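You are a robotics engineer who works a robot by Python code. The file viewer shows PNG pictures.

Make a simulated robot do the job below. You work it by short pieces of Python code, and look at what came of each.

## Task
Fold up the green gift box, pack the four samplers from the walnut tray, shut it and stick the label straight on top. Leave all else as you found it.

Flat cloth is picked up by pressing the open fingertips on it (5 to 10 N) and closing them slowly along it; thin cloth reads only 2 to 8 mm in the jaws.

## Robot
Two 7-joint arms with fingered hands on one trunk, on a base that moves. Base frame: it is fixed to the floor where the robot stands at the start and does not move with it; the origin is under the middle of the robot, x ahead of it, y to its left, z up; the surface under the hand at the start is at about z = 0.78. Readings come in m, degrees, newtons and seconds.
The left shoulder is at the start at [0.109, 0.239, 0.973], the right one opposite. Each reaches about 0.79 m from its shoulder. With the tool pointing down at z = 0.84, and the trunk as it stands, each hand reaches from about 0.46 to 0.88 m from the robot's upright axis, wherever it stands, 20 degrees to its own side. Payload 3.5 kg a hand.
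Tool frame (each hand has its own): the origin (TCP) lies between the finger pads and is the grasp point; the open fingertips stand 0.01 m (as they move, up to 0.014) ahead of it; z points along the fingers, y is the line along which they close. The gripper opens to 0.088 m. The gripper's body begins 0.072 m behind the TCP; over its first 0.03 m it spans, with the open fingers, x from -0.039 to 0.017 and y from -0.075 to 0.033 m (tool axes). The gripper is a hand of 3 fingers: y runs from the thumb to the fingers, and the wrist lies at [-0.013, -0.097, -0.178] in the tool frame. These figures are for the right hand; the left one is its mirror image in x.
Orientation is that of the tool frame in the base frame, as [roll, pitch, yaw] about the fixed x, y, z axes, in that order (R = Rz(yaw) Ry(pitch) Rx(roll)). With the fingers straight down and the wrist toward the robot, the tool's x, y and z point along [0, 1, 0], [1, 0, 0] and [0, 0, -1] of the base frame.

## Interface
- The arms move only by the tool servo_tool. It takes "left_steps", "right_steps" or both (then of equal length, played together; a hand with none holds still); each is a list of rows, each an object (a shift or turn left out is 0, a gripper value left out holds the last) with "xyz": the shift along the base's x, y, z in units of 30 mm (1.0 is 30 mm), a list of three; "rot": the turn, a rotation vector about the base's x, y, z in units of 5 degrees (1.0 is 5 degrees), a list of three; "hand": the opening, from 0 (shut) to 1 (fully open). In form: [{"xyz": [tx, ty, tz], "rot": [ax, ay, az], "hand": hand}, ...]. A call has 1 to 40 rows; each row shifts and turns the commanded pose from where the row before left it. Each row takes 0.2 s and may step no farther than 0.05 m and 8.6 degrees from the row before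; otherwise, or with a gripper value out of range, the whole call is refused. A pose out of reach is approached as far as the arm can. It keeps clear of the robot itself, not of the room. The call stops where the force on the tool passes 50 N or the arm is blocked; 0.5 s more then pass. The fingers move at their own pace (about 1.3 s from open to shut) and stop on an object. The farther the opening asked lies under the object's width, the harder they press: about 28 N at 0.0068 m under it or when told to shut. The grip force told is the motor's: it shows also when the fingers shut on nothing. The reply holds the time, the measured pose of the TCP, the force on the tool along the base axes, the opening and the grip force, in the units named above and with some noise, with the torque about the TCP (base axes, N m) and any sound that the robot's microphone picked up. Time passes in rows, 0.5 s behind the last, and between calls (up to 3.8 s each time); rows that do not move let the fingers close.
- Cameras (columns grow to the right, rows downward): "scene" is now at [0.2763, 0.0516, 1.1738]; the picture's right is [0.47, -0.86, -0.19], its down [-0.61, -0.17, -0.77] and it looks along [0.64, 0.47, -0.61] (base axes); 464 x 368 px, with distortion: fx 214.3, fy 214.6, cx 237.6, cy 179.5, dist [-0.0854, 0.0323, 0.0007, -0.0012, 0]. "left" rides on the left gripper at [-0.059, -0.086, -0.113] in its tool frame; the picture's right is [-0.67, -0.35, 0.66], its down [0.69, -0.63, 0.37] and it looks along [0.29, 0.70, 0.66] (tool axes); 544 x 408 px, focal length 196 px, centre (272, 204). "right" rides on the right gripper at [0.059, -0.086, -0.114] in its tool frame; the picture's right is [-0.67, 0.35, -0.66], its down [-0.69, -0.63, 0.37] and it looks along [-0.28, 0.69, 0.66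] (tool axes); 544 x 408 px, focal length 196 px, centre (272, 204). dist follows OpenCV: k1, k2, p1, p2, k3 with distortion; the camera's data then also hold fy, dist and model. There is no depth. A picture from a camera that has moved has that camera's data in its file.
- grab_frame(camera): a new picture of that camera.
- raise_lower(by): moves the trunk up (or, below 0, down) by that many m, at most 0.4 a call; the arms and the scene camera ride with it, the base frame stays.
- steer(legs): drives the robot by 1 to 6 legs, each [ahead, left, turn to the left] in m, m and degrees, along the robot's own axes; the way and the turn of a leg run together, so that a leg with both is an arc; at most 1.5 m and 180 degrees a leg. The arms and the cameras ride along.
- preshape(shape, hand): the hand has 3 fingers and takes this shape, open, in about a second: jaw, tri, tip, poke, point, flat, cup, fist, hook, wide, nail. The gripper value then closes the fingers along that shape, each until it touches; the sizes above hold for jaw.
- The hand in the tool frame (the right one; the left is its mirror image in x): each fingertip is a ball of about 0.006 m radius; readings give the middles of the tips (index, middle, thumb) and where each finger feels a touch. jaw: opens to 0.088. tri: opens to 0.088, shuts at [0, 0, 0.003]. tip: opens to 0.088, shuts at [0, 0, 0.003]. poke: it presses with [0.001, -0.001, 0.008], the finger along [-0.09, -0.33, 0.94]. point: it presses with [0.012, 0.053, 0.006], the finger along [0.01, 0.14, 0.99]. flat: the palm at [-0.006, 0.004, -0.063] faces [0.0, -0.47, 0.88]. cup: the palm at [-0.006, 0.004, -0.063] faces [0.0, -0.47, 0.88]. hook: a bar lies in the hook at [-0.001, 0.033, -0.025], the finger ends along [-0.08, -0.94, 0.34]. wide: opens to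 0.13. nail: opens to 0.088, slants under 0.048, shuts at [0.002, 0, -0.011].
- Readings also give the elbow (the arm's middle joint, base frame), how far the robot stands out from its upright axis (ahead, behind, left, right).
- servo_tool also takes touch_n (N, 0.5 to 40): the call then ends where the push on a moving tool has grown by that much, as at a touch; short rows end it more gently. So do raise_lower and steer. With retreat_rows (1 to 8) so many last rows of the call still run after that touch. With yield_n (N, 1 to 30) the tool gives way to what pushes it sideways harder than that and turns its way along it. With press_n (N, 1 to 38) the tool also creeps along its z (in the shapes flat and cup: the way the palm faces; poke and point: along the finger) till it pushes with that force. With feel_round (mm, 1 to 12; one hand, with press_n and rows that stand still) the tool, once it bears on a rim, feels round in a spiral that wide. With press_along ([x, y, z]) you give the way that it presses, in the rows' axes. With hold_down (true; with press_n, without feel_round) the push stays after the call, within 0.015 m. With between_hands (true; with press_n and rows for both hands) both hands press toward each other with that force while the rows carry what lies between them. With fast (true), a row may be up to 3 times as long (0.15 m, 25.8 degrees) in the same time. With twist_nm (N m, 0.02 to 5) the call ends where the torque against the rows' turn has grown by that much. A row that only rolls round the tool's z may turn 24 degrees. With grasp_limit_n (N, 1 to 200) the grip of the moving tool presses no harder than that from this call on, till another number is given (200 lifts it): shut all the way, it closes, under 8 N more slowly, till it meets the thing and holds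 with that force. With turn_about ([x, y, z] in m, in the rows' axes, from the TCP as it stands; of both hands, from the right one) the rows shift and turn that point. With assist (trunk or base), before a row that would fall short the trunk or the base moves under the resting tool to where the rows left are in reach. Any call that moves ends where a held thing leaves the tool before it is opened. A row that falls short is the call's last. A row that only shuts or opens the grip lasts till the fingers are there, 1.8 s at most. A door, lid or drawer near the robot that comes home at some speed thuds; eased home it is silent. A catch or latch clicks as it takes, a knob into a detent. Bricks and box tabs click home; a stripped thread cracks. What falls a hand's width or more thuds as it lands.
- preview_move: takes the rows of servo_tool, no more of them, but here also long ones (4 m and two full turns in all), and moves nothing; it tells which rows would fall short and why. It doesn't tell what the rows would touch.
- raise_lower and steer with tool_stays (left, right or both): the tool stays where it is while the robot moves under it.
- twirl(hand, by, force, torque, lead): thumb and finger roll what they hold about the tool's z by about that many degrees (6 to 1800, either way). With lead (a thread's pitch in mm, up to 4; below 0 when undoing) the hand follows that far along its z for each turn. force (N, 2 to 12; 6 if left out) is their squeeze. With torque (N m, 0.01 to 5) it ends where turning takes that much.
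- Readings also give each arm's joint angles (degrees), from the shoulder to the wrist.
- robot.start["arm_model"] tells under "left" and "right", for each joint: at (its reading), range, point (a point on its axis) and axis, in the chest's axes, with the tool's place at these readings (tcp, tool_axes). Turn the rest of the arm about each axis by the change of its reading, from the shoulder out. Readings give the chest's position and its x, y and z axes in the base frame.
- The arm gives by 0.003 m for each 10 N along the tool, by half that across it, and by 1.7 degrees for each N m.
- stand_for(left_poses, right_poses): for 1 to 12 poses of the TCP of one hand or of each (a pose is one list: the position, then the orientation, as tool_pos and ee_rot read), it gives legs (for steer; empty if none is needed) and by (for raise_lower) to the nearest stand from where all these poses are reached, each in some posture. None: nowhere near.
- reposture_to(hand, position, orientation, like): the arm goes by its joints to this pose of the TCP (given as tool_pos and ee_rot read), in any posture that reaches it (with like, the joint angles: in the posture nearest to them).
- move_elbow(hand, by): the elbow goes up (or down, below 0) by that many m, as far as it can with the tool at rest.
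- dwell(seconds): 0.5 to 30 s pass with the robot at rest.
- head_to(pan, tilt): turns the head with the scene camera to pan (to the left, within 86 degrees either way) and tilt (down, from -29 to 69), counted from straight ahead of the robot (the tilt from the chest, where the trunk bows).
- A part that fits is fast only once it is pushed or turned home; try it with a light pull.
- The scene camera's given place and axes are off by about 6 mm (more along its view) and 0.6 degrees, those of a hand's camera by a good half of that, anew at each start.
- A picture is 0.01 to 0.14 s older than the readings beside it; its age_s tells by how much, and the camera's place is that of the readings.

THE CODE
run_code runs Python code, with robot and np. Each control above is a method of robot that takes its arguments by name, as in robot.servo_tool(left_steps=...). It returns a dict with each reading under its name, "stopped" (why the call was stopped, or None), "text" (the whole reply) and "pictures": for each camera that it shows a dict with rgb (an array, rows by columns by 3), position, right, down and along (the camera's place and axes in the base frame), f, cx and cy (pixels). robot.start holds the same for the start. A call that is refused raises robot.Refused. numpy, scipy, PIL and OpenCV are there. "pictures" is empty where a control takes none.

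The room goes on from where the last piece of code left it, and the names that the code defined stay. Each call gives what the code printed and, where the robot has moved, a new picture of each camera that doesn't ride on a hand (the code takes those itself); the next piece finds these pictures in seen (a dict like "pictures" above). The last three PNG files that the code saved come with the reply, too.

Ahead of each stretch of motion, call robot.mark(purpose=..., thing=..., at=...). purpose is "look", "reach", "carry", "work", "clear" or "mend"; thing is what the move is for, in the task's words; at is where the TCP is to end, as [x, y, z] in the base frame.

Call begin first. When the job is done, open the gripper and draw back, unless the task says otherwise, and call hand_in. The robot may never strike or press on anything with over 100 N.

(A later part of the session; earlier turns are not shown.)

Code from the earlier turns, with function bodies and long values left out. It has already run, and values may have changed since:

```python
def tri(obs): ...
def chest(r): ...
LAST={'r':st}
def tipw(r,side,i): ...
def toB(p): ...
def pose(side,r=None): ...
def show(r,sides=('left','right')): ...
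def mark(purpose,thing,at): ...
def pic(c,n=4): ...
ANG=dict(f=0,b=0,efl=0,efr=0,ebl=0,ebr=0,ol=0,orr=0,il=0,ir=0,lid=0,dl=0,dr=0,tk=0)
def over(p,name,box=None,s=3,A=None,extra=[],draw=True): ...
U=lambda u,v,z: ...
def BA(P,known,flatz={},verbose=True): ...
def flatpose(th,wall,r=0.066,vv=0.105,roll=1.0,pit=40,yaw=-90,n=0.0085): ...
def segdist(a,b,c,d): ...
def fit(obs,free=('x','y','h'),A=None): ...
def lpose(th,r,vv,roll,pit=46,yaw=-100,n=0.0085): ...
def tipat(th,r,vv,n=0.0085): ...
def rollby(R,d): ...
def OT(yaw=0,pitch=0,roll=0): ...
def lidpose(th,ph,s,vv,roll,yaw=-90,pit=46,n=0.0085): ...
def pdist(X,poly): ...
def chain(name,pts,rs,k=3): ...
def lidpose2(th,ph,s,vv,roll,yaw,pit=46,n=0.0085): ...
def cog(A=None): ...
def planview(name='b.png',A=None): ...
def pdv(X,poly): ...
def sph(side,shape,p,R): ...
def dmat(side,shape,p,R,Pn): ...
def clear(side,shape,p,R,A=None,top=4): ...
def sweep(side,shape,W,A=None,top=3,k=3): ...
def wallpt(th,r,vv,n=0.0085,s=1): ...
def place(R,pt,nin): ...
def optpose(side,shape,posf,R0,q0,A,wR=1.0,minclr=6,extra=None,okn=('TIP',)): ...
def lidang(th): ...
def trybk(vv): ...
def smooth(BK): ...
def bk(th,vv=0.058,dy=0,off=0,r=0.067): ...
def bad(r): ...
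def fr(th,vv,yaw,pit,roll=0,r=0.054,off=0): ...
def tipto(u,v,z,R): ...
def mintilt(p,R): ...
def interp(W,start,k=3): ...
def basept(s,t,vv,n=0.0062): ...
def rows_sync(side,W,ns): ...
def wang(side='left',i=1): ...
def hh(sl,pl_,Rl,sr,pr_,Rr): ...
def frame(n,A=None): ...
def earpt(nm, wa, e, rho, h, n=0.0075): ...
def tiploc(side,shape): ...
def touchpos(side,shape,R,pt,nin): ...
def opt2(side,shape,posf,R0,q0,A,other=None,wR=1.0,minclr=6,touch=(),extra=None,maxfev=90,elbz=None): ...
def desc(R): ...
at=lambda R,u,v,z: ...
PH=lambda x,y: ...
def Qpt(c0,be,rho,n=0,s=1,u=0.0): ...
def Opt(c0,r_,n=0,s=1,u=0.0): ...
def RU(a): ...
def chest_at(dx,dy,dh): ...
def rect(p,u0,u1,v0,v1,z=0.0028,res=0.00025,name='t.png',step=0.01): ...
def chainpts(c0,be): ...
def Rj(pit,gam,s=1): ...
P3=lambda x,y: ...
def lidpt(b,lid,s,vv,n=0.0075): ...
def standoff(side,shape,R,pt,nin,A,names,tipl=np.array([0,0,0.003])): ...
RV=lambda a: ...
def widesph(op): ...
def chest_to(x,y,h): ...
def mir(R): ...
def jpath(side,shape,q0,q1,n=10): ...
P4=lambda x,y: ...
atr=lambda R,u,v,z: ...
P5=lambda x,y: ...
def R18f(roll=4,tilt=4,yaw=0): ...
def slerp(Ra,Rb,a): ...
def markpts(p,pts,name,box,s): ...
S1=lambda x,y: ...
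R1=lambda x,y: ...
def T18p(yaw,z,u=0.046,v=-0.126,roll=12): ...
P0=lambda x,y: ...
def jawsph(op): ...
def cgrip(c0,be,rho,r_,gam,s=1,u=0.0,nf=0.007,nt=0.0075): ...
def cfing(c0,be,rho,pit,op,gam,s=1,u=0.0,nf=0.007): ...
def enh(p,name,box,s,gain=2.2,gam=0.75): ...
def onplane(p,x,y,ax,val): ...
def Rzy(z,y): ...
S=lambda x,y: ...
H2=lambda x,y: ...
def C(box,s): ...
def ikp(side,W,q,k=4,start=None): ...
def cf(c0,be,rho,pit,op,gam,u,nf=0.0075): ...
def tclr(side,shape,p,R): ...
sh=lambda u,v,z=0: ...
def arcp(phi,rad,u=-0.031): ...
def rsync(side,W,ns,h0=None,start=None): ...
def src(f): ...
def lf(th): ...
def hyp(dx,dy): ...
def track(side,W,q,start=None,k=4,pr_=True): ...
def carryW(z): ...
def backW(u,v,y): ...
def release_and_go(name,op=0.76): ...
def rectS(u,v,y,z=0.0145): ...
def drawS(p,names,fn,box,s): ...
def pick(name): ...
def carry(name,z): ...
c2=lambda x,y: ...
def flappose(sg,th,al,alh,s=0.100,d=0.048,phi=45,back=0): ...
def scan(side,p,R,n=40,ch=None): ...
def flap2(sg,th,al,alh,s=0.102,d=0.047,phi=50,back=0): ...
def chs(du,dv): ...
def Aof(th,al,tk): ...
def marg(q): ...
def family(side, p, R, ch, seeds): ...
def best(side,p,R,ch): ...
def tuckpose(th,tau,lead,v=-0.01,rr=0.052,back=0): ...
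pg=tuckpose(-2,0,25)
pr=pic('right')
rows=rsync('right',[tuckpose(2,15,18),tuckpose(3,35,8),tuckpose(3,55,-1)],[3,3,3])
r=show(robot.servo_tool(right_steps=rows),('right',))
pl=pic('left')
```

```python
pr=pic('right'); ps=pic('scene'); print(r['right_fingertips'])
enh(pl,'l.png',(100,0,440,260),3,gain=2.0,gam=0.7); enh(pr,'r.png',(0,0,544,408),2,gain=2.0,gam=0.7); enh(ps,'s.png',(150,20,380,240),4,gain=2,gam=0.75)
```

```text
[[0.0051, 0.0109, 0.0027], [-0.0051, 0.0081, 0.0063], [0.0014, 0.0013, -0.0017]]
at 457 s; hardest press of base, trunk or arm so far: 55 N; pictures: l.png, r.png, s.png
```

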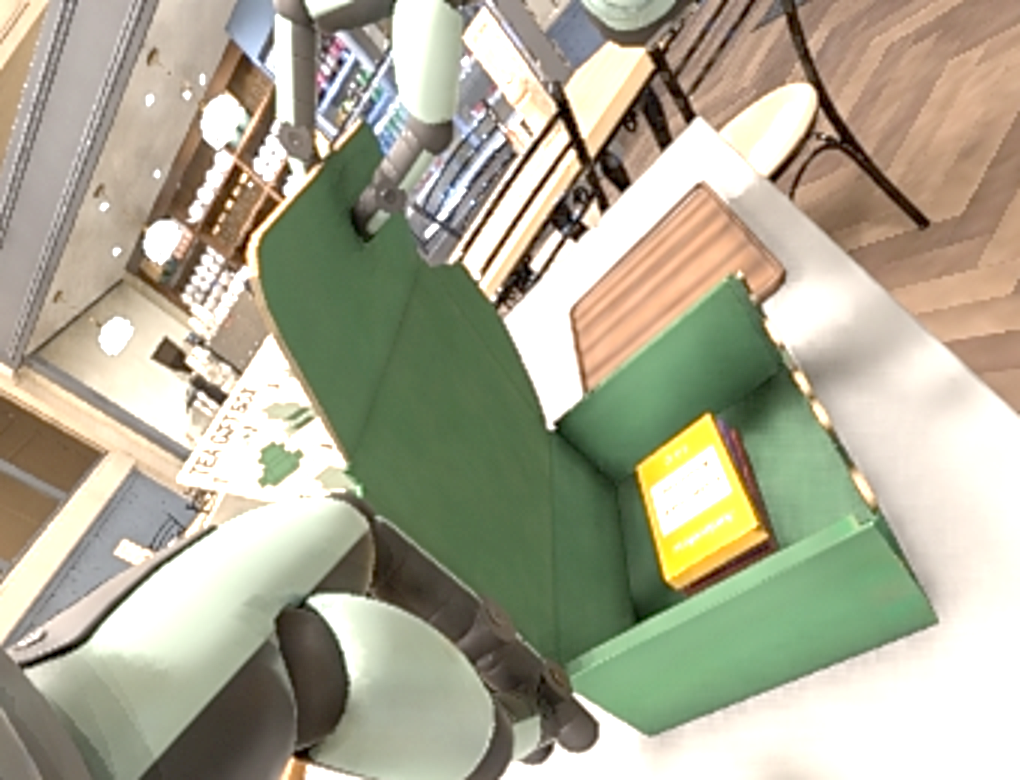

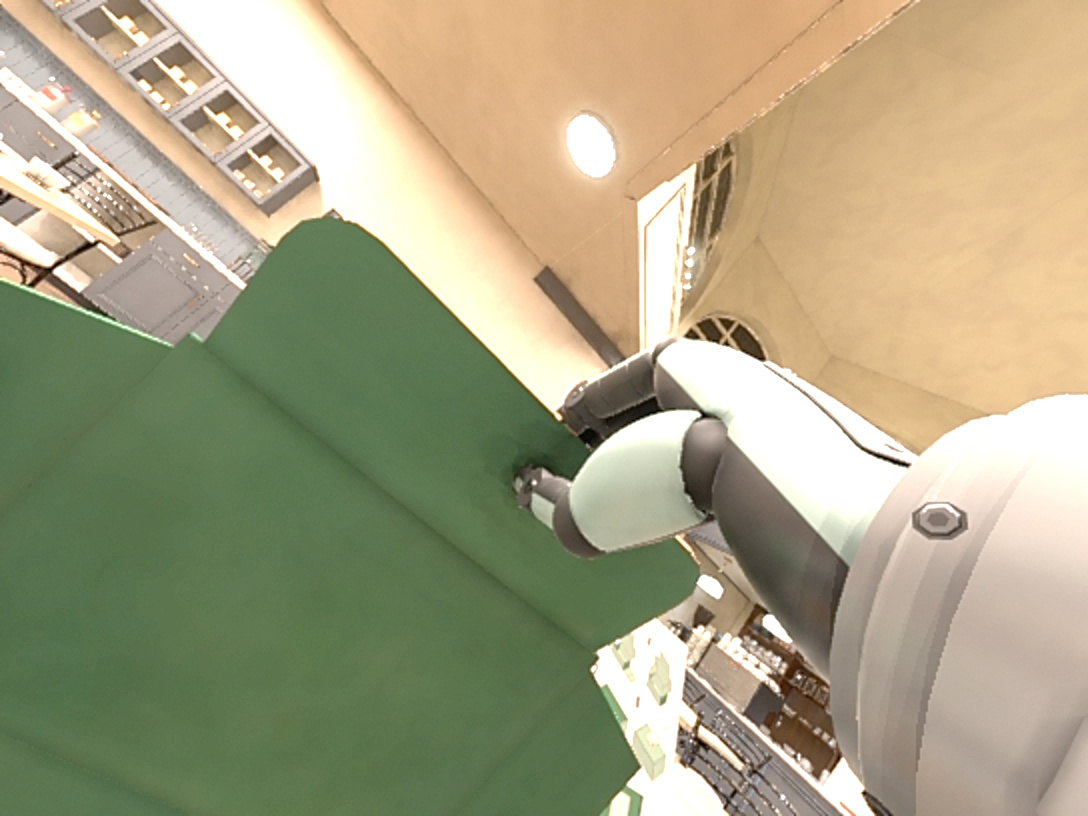

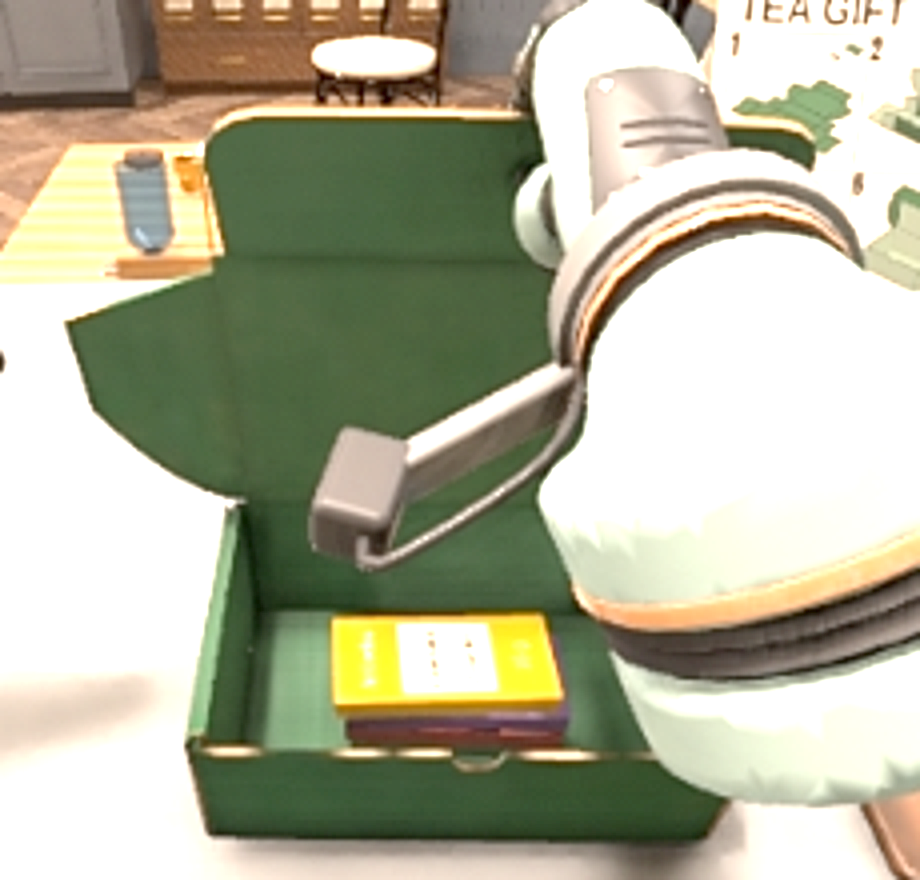

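```python
cl=C((100,0,440,260),3); cs=C((150,20,380,240),4)
X,res=tri([(pl,*cl(352,462)),(pr,*c2(205,342)),(ps,*cs(222,258))]); print('creaseL',np.round(toB(X)*1000,1),np.round(res,1).tolist())
X2,res=tri([(pl,*cl(421,256)),(pr,*c2(593,650))]); print('creaseR',np.round(toB(X2)*1000,1),np.round(res,1).tolist())
print(onplane(pl,*cl(262,290),1,0.101),onplane(pl,*cl(300,370),1,0.101),onplane(pl,*cl(352,462),1,0.101),onplane(pl,*cl(555,665),1,0.108))
print(onplane(pl,*cl(370,128),1,-0.101),onplane(pl,*cl(421,256),1,-0.101),onplane(pl,*cl(551,428),1,-0.108))
for i in range(3): print(np.round(toB(tipw(r,'right',i))*1000,1))
print(desc(pose('right')[1]))
```

```text
creaseL [ 48.6 104.1 228. ] [[-0.5, -0.3], [-2.3, 0.6], [0.2, -0.4]]
creaseR [ 43.7 -97.4 229.2] [[0.0, 0.0], [0.1, -0.1]]
[ 17.9 101.  280.1] [ 32.3 101.  259.1] [ 50.9 101.  226.6] [ 76.9 108.   82.5]
[  16.4 -101.   285. ] [  45.  -101.   228.9] [  69.8 -108.    85.7]
[ 32.1  -5.3 271.5]
[ 33.6 -15.4 267.2]
[ 23.2  -8.9 265.8]
z[ 0.84  0.01 -0.54] y[ 0.54 -0.    0.84]
at 457 s; hardest press of base, trunk or arm so far: 55 N; pictures: none, as the robot has not moved
```

```python
st0=(tuckpose(3,55,-1)[0]+U(-0.002,-0.001,0),pose('right')[1])
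rows=rsync('right',[tuckpose(9,45,12,rr=0.043),tuckpose(7,72,-3,rr=0.043)],[2,3],start=st0)
r=show(robot.servo_tool(right_steps=rows),('right',)); print(r['right_wrist_torque'],r['right_fingertips'])
pl=pic('left'); over(pl,'l.png',box=(100,0,440,260),s=3,A=Aof(7,0,72))
```

```text
t 458.0 stopped: None
  right box [ 18.6  -7.8 240.4] F [-1.2  0.1  6.6] open 0.0046 grip 17.9 q [100.3, 50.6, -70.4, 132.4, 20.7, -128.4, 130.0] elb [0.4851, -0.1167, 0.9699]
  | right_touch: [[0.0052, 0.0046, 0.0015], [-0.0116, 0.0052, 0.0057], [0.0002, 0.0026, 0.0002]]
  | right joints allow a turn about the tool's z of: [90.0, -110.0]
  | hardest press of base, trunk or arm so far: 55 N
  | stops so far: 2, the hardest at 51 N
[-0.03, -0.09, 0.05] [[0.005, 0.009, 0.0014], [-0.011, 0.0082, 0.0061], [0.0002, -0.0014, -0.0012]]
at 458 s; hardest press of base, trunk or arm so far: 55 N; pictures: scene, l.png
```

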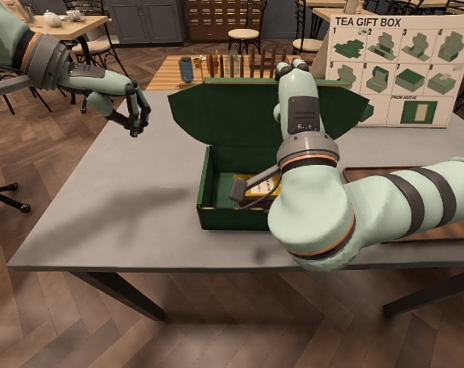

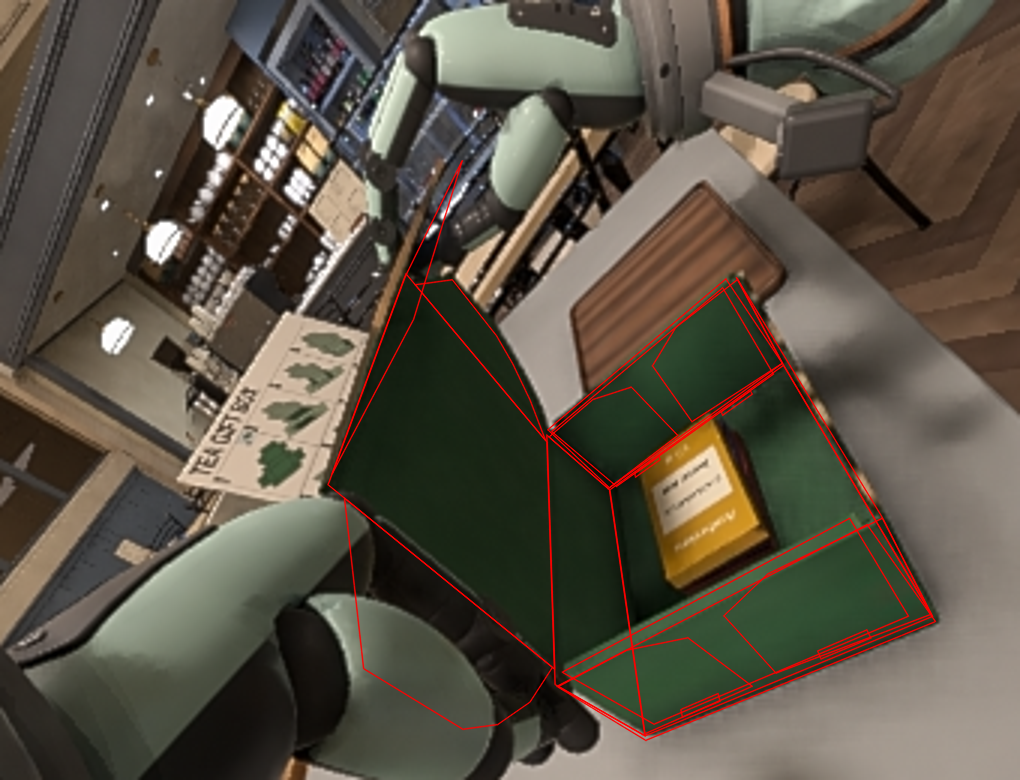

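```python
a=tuckpose(5,118,-33,rr=0.043); print(clear('right',0.02,*a,Aof(5,0,112),top=12))
rows=rsync('right',[tuckpose(6,95,-18,rr=0.043),a],[3,3],start=(pose('right')[0]-[0,0,0.002],pose('right')[1]))
r=show(robot.servo_tool(right_steps=rows),('right',)); print(r['right_wrist_torque'],r['right_fingertips'])
pl=pic('left'); over(pl,'l.png',box=(100,0,440,260),s=3,A=Aof(5,0,110))
```

```text
midTIP-tk:-6 idxTIP-tk:-6 mid0-tk:-1 idx0-tk:-1 thb1-tk:3 thb0-tk:4 thbTIP-tk:5 mid1-tk:8 idx1-tk:9 cam-f:12 thb2-tk:13 wrist-f:16
t 459.7 stopped: None
  right box [ 32.4 -11.  207.6] F [ 0.7  0.3 10.8] open 0.0033 grip 17.6 q [98.4, 49.5, -84.0, 124.0, -2.4, -127.7, 139.2] elb [0.4841, -0.1192, 0.9506]
  | right_touch: [[0.0048, 0.0037, 0.0028], [-0.0146, 0.0076, 0.01], [0.0008, -0.001, -0.0002]]
  | right joints allow a turn about the tool's z of: [100.0, -110.0]
  | hardest press of base, trunk or arm so far: 55 N
  | stops so far: 2, the hardest at 51 N
[-0.11, -0.34, -0.08] [[0.0045, 0.0067, 0.002], [-0.0123, 0.0091, 0.006], [0.0013, -0.0038, 0.0017]]
at 460 s; hardest press of base, trunk or arm so far: 55 N; pictures: scene, l.png
```

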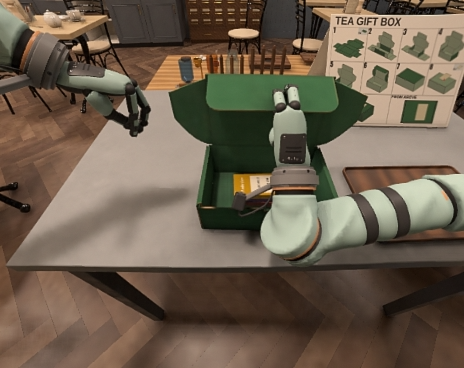

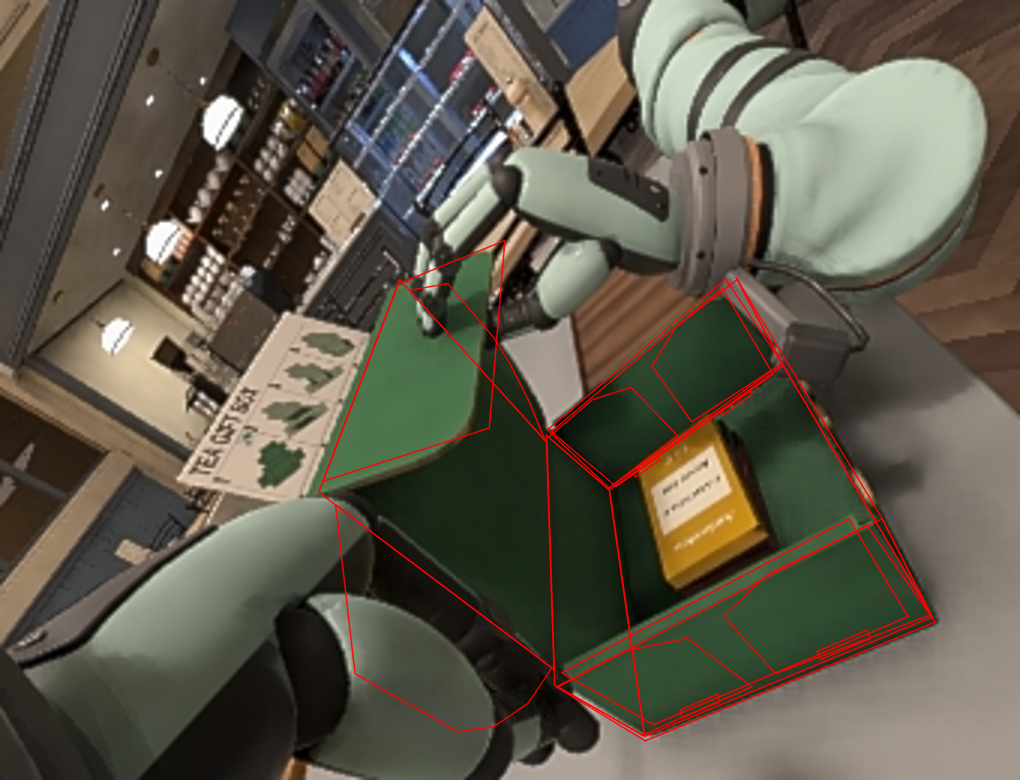

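```python
a=tuckpose(3,68,2,rr=0.043); b=tuckpose(3,68,2,rr=0.043,back=0.062)
mark('clear','gift box tuck flap',b[0])
rows=rsync('right',[tuckpose(4,92,-14,rr=0.043),a],[2,2],start=(pose('right')[0]-[0,0,0.003],pose('right')[1]))+[{'hand':0.4}]
rows+=rsync('right',[(b[0],b[1],0.45)],[3],h0=0.4,start=a)
r=show(robot.servo_tool(right_steps=rows),('right',))
pl=pic('left'); ps=pic('scene'); pr=pic('right'); over(pl,'l.png',box=(100,0,440,260),s=3,A=Aof(1,0,63)); over(pr,'r.png',s=2,A=Aof(1,0,63))
```

```text
t 463.0 stopped: None
  right box [-25.4 -11.6 261.4] F [ 0.2  0.7 -0.9] open 0.0395 grip 0.0 q [97.8, 45.8, -58.9, 140.4, 35.1, -142.5, 126.6] elb [0.4864, -0.1016, 0.9548]
  | right joints allow a turn about the tool's z of: [90.0, -20.0]
  | hardest press of base, trunk or arm so far: 55 N
  | stops so far: 2, the hardest at 51 N
at 463 s; hardest press of base, trunk or arm so far: 55 N; pictures: scene, l.png, r.png
```

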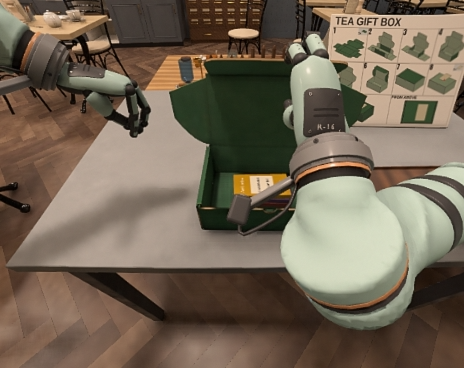

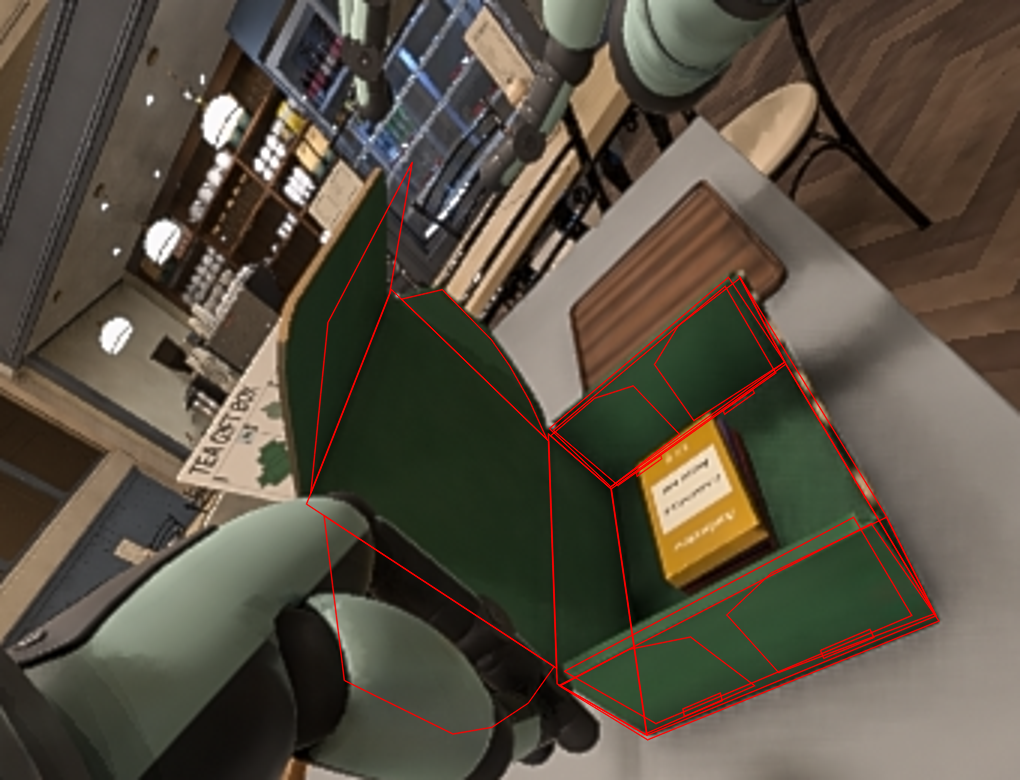

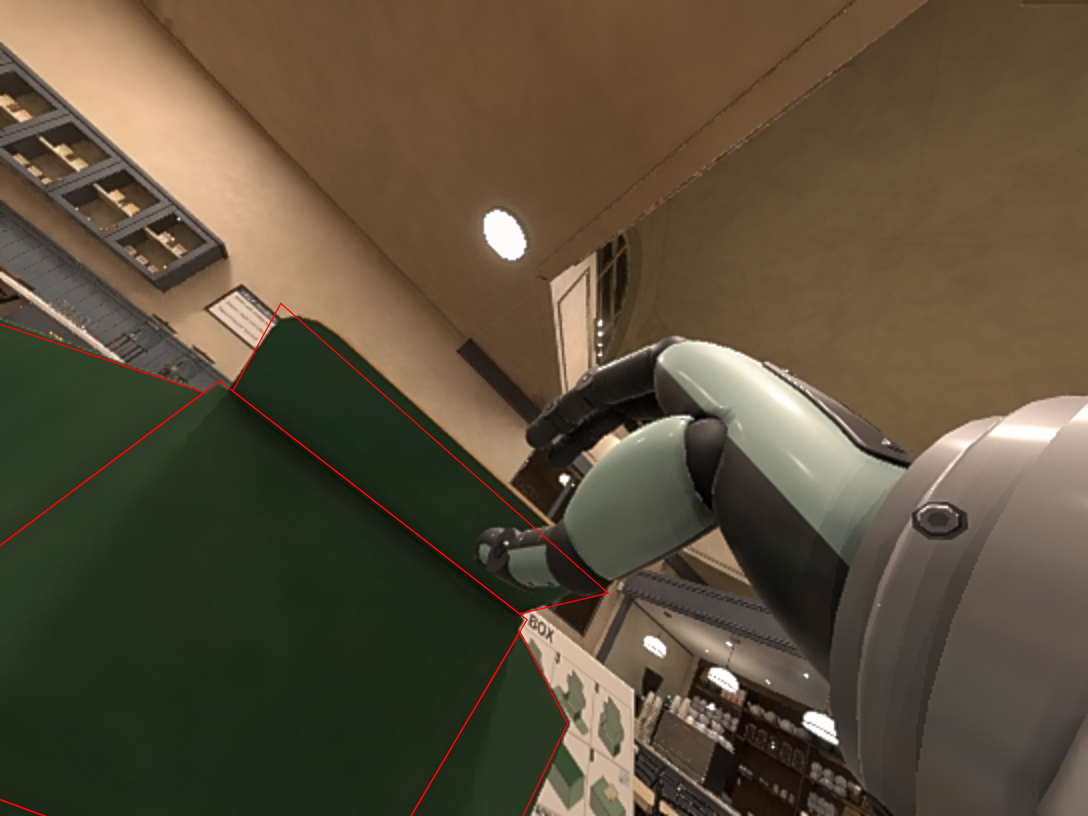

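```python
print(onplane(pl,*cl(281,365),1,0.101),onplane(pl,*cl(300,497),1,0.101),onplane(pl,*cl(380,168),1,-0.101),onplane(pl,*cl(390,285),1,-0.101))
c0=chest(LAST['r']); rb=np.array(r['robot x, y, heading']); print(toB(np.r_[rb[:2],0.781]))
for du in (-0.11,-0.14,-0.17):
    ch=(c0[0]+U(du,-0.045,0),c0[1]); print('== du',du)
    for phi in (50,60):
        print(phi,'start',best('left',*flap2(1,0,0,20,phi=phi),ch))
        for alh in (66,72):
            print(phi,alh,'|',best('left',*flap2(1,0,92,alh,phi=phi),ch),'|',best('left',*flap2(1,48,92,alh,phi=phi),ch),'|',hh(0.02,*flap2(1,0,92,alh,phi=phi),0.02,*flap2(-1,0,92,alh,phi=phi)))
```

```text
[ 37.6 101.  264.6] [ 83.  101.  231.8] [  28.6 -101.   271.6] [  73.5 -101.   232.4]
[-0.5669  0.0448  0.    ]
== du -0.11
50 start m64 [88, 44, -18, 79, 77, -93, 95] ez139
50 66 | m21 [87, -1, 4, 90, 19, -138, 132] ez73 | m26 [46, 3, -21, 114, -40, -76, 140] ez-86 | cam~cam:22
50 72 | m21 [89, -1, 2, 87, 19, -142, 140] ez79 | m24 [47, 1, -22, 111, -41, -82, 148] ez-82 | wrist~wrist:-5
60 start m68 [99, 52, -40, 75, 86, -91, 96] ez200
60 66 | m19 [94, -4, 10, 81, 17, -144, 128] ez101 | m28 [51, 5, -23, 114, -26, -93, 138] ez-71 | cam~cam:3
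60 72 | m17 [95, -6, 11, 78, 12, -145, 133] ez108 | m26 [53, 4, -23, 112, -27, -99, 145] ez-66 | wrist~wrist:-20
== du -0.14
50 start m67 [99, 53, -44, 69, 87, -73, 90] ez202
50 66 | m28 [90, 8, -4, 81, 29, -135, 139] ez95 | m25 [51, 8, -22, 107, -36, -78, 146] ez-71 | cam~cam:22
50 72 | m26 [92, 4, -1, 78, 21, -136, 141] ez98 | m23 [51, 1, -18, 105, -42, -78, 148] ez-72 | wrist~wrist:-5
60 start m62 [105, 50, -49, 64, 88, -82, 89] ez223
60 66 | m24 [97, 2, 6, 72, 21, -138, 130] ez121 | m28 [54, 5, -20, 108, -27, -89, 139] ez-61 | cam~cam:3
60 72 | m22 [98, 2, 5, 68, 21, -142, 139] ez130 | m26 [56, 4, -21, 106, -27, -95, 146] ez-56 | wrist~wrist:-20
== du -0.17
50 start m54 [114, 54, -72, 57, 102, -56, 81] ez256
50 66 | m32 [94, 10, -5, 72, 27, -126, 136] ez116 | m25 [54, 7, -19, 101, -37, -74, 147] ez-60 | cam~cam:22
50 72 | m28 [96, 9, -6, 68, 25, -129, 143] ez124 | m22 [55, 0, -15, 98, -43, -74, 149] ez-61 | wrist~wrist:-5
60 start m48 [119, 49, -77, 50, 104, -65, 79] ez273
60 66 | m31 [101, 10, -5, 61, 33, -133, 136] ez152 | m28 [58, 6, -18, 101, -27, -85, 139] ez-49 | cam~cam:3
60 72 | m29 [103, 7, 0, 56, 24, -133, 139] ez159 | m25 [60, 4, -18, 99, -27, -91, 146] ez-44 | wrist~wrist:-20
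at 463 s; hardest press of base, trunk or arm so far: 55 N; pictures: none, as the robot has not moved
```

```python
p,R=pose('right')
mark('reach','gift box dust flaps',p+U(-0.135,-0.043,0))
r=show(robot.steer(legs=[[-0.135,-0.043,0]]))
rb=np.array(r['robot x, y, heading']); print(rb,toB(np.r_[rb[:2],0.781])); ch_=chest(r)
ps=pic('scene'); pl=pic('left'); pr=pic('right')
ANG.update(lid=1.9,tk=52)
over(ps,'s.png',box=(140,20,340,200),s=5,A=ANG); over(pl,'l.png',s=2,A=ANG)
```

```text
t 464.9 stopped: None
  left box [-134.7  172.2  173.4] F [-0.3 -0.4  0.2] open 0.0001 grip 28.2 q [86.7, 74.1, -32.4, 101.5, 137.6, -86.4, 4.8] elb [0.1197, 0.5946, 0.9856]
  right box [-158.9  -54.1  261.3] F [ 0.2  0.4 -0.3] open 0.0395 grip 0.0 q [97.7, 45.6, -58.8, 140.3, 35.0, -142.6, 126.6] elb [0.3619, -0.1688, 0.9569]
  | hardest press of base, trunk or arm so far: 55 N
  | stops so far: 2, the hardest at 51 N
[-0.1238  0.0765 11.    ] [-0.6996  0.0026  0.    ]
at 465 s; hardest press of base, trunk or arm so far: 55 N; pictures: scene, s.png, l.png
```

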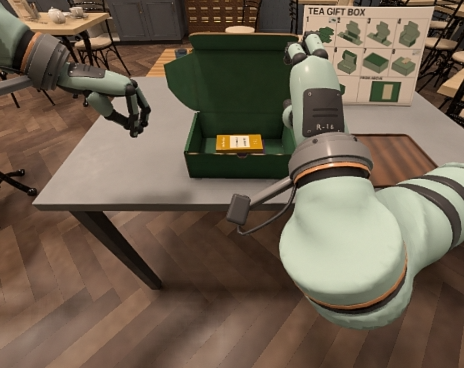

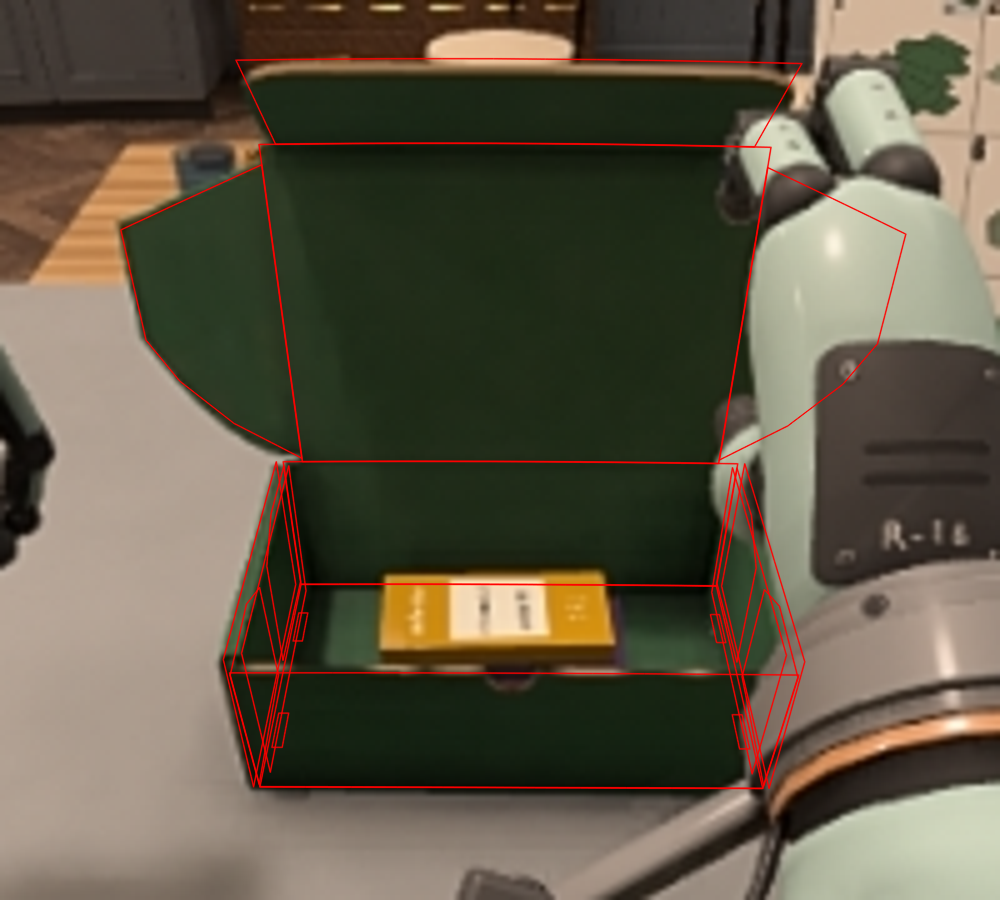

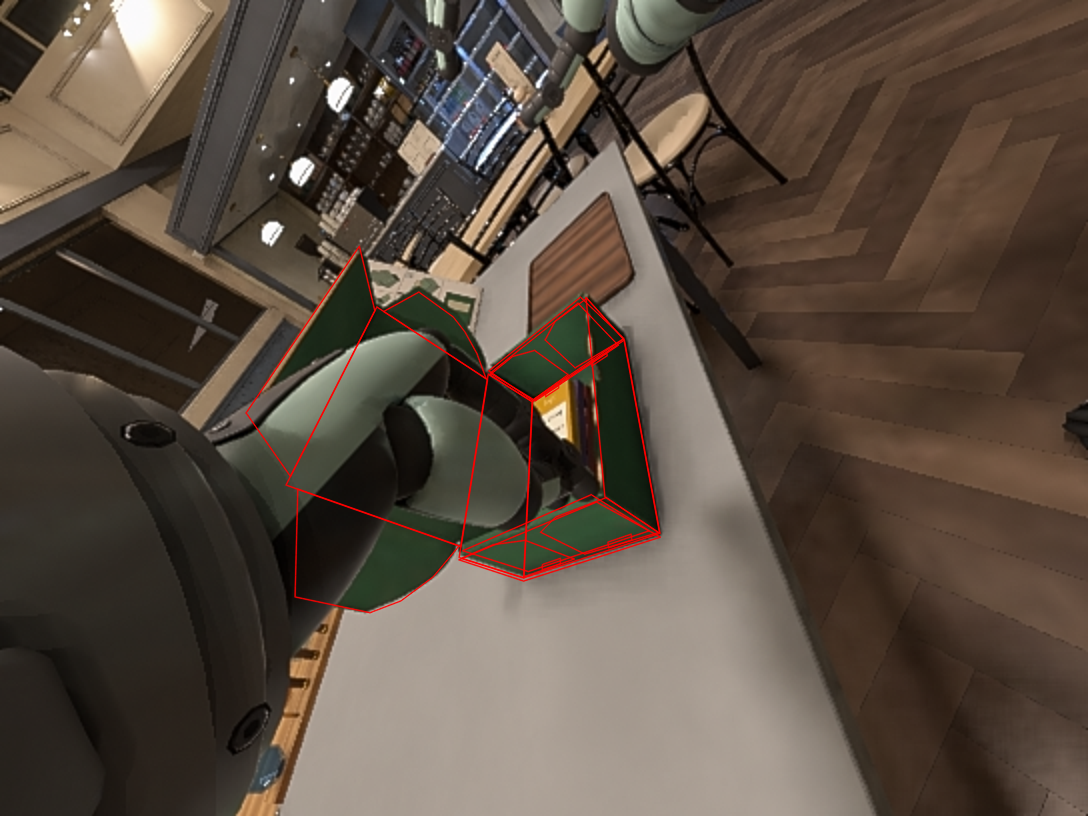

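```python
def F2(sg,th,al,alh,back=0,s=0.102,d=0.047,phi=45,inw=0):
    p,R=flap2(sg,th,al,alh,s,d,phi,back); return p+U(0.0025,-sg*inw,0),R
def flapW(sg): return [F2(sg,0,0,20,back=0.06),F2(sg,0,0,20),F2(sg,0,30,35),F2(sg,2,60,50),F2(sg,8,90,63),F2(sg,28,90,63),F2(sg,48,90,63)]
ns=[8,2,4,4,4,4,4]
L=rsync('left',flapW(1),ns); Rr=rsync('right',flapW(-1),ns)
pv=robot.preview_move(left_steps=L,right_steps=Rr); print(pv['text'])
for side,sg in (('left',1),('right',-1)):
    q=track(side,flapW(sg)[:2],np.array(r[side+'_joint angles']),k=10)
```

```text
every row is in reach
left fingertips at the last pose, as now bent (base frame): [[0.514, 0.3, 0.895], [0.517, 0.31, 0.884], [0.514, 0.311, 0.893]]
right fingertips at the last pose, as now bent (base frame): [[0.57, 0.079, 0.908], [0.572, 0.076, 0.894], [0.546, 0.119, 0.885]]
   l [ 66. 195. 223.] [104  65 -53  73  98 -66  88] e0.000 elbB [-311.  409.  238.] wrB [-71. 288. 340.]
   l [ 80. 155. 181.] [102  59 -55  73  90 -61  92] e0.000 elbB [-295.  389.  219.] wrB [-57. 248. 298.]
   r [  66. -195.  223.] [ 98  60 -39  73  93 -74  89] e0.000 elbB [-301. -402.  210.] wrB [ -71. -288.  340.]
   r [  80. -155.  181.] [ 96  55 -42  73  86 -69  92] e0.000 elbB [-288. -381.  190.] wrB [ -57. -248.  298.]
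at 465 s; hardest press of base, trunk or arm so far: 55 N; pictures: scene
```

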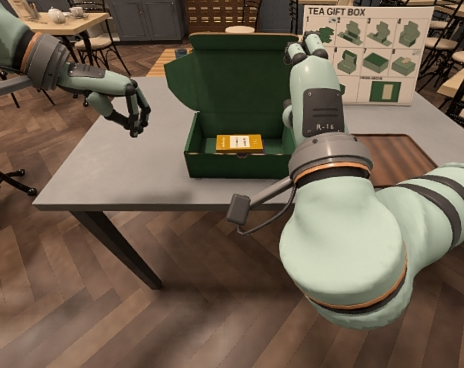

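```python
WA={}
for side,sg in (('left',1),('right',-1)):
    pre=F2(sg,0,0,20,back=0.06); mid=(pre[0]+U(-0.055,sg*0.005,0.008),pre[1])
    WA[side]=[mid+(0.45,),pre+(0.45,)]
    print(side); sweep(side,0.45,WA[side]+[F2(sg,0,0,20)],top=2,k=3)
```

```text
left
0 0.33 [ 87  76 -35  97 127 -73  25] e0.000 elb [-0.21  0.01  0.21] mid2-tk:111 idx2-tk:113
0 0.67 [ 92  77 -42  94 112 -64  58] e0.000 elb [-0.21  0.    0.23] mid0-dl:87 mid1-dl:87
0 1.0 [101  74 -51  90  98 -68  98] e0.000 elb [-0.19 -0.02  0.25] idxTIP-dl:57 midTIP-dl:60
1 0.33 [102  71 -51  85  98 -67  95] e0.000 elb [-0.18 -0.03  0.24] idxTIP-dl:44 midTIP-dl:46
1 0.67 [103  68 -52  79  98 -67  91] e0.000 elb [-0.17 -0.04  0.24] idxTIP-dl:35 midTIP-dl:36
1 1.0 [104  64 -52  73  98 -66  88] e0.000 elb [-0.16 -0.05  0.24] midTIP-dl:33 idxTIP-dl:33
2 0.33 [103  63 -53  73  95 -65  89] e0.000 elb [-0.15 -0.06  0.23] midTIP-dl:18 idxTIP-dl:18
2 0.67 [102  61 -53  73  93 -63  90] e0.000 elb [-0.15 -0.07  0.23] midTIP-dl:13 mid0-dl:15
2 1.0 [102  59 -54  73  90 -61  92] e0.000 elb [-0.14 -0.08  0.22] thbTIP-dl:17 midTIP-dl:17
right
0 0.33 [  93   58  -43  133   51 -118  128] e0.000 elb [-0.16 -0.86  0.18] idxTIP-tk:103 midTIP-tk:104
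0 0.67 [ 89  66 -33 117  68 -92 118] e0.000 elb [-0.19 -0.9   0.19] idxTIP-tk:68 idx0-tk:69
0 1.0 [ 90  66 -30  89  94 -82  99] e0.000 elb [-0.19 -0.9   0.2 ] idxTIP-dr:57 midTIP-dr:60
1 0.33 [ 92  63 -31  84  93 -81  96] e0.000 elb [-0.18 -0.88  0.2 ] idxTIP-dr:44 midTIP-dr:46
1 0.67 [ 93  60 -31  79  91 -80  93] e0.000 elb [-0.16 -0.87  0.2 ] idxTIP-dr:35 midTIP-dr:36
1 1.0 [ 95  57 -32  73  90 -79  89] e0.000 elb [-0.16 -0.86  0.2 ] midTIP-dr:33 idxTIP-dr:33
2 0.33 [ 94  56 -33  73  88 -77  90] e0.000 elb [-0.15 -0.85  0.19] midTIP-dr:18 idxTIP-dr:18
2 0.67 [ 94  54 -34  73  85 -75  91] e0.000 elb [-0.15 -0.84  0.18] midTIP-dr:13 mid0-dr:15
2 1.0 [ 93  52 -35  73  83 -74  91] e0.000 elb [-0.14 -0.84  0.18] thbTIP-dr:17 midTIP-dr:17
at 465 s; hardest press of base, trunk or arm so far: 55 N; pictures: none, as the robot has not moved
```

```python
mark('reach','gift box dust flaps',F2(-1,0,0,20)[0])
L=rsync('left',WA['left'],[12,2]); Rr=rsync('right',WA['right'],[12,2])
print(max(np.linalg.norm(x['rot'])*5 for x in L+Rr))
r=show(robot.servo_tool(left_steps=L,right_steps=Rr)); ch_=chest(r)
ps=pic('scene'); pl=pic('left'); pr=pic('right')
over(pr,'r.png',s=2,A=ANG); over(pl,'l.png',s=2,A=ANG)
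```

```text
7.95921909749109
t 468.8 stopped: None
  left box [ 64.4 190.7 222.8] F [-0.8 -0.5 -0.5] open 0.0384 grip 0.1 q [103.3, 64.0, -50.0, 74.4, 97.1, -68.3, 89.5] elb [0.1795, 0.5506, 1.0147]
  right box [  64.5 -194.5  223.6] F [ 0.  -0.5  0.7] open 0.0396 grip 0.2 q [94.6, 57.5, -30.3, 74.4, 90.2, -80.5, 90.2] elb [0.3483, -0.2357, 0.9748]
  | left joints allow a turn about the tool's z of: [90.0, -60.0]
  | right joints allow a turn about the tool's z of: [60.0, -90.0]
  | hardest press of base, trunk or arm so far: 55 N
  | stops so far: 2, the hardest at 51 N
at 469 s; hardest press of base, trunk or arm so far: 55 N; pictures: scene, r.png, l.png
```

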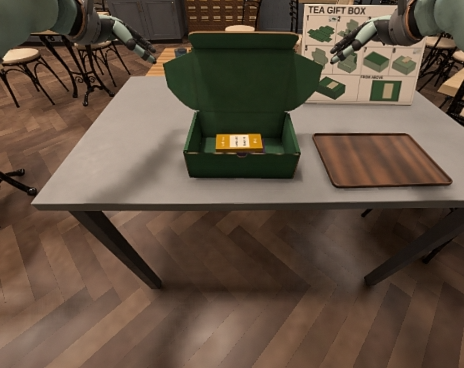

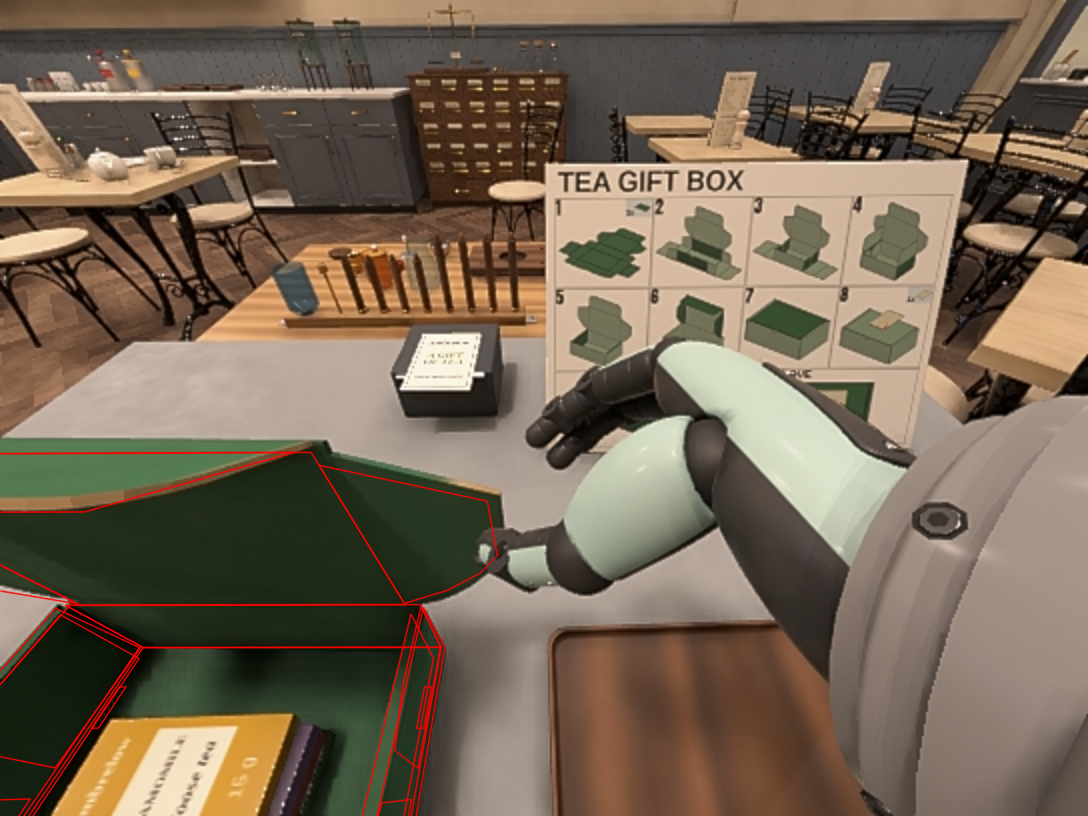

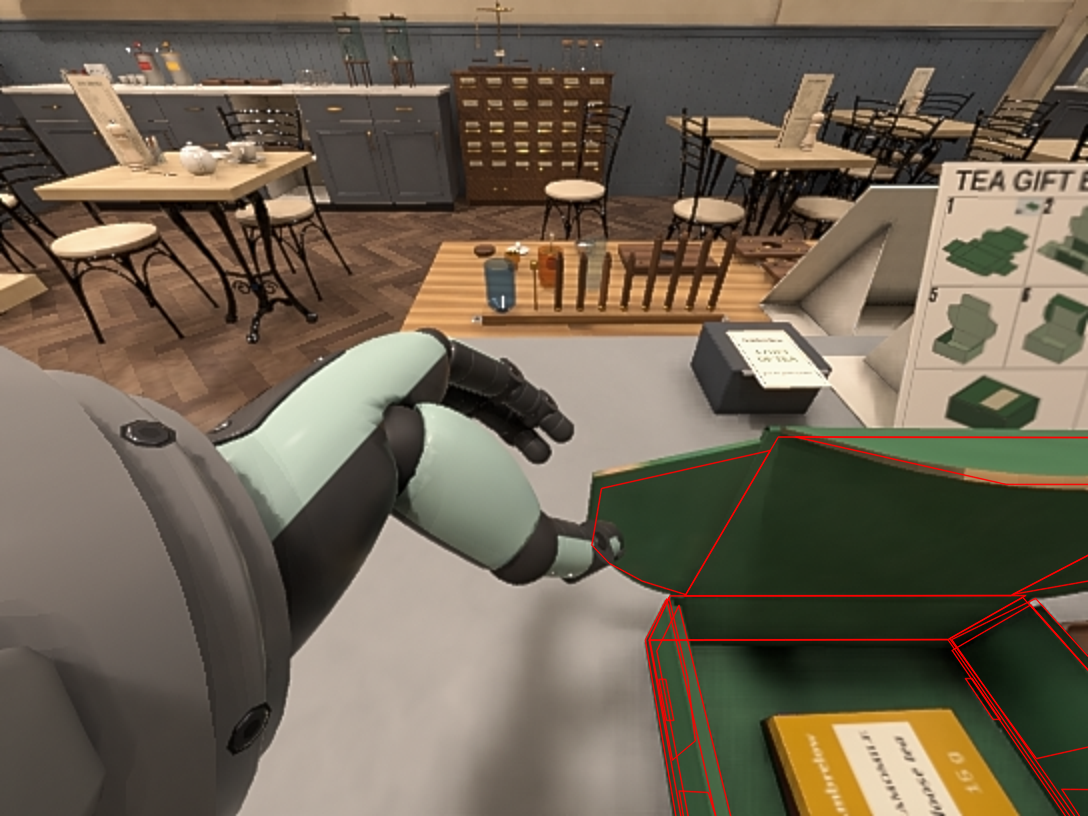

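```python
plD=pic('left',8); prD=pic('right',8); psD=ps
enh(ps,'s.png',(140,20,340,200),5,gain=1.6,gam=0.8)
enh(prD,'r.png',(185,150,265,220),12,gain=1.0,gam=1.0); enh(plD,'l.png',(340,150,420,220),12,gain=1.0,gam=1.0)
```

```text
at 469 s; hardest press of base, trunk or arm so far: 55 N; pictures: s.png, r.png, l.png
```

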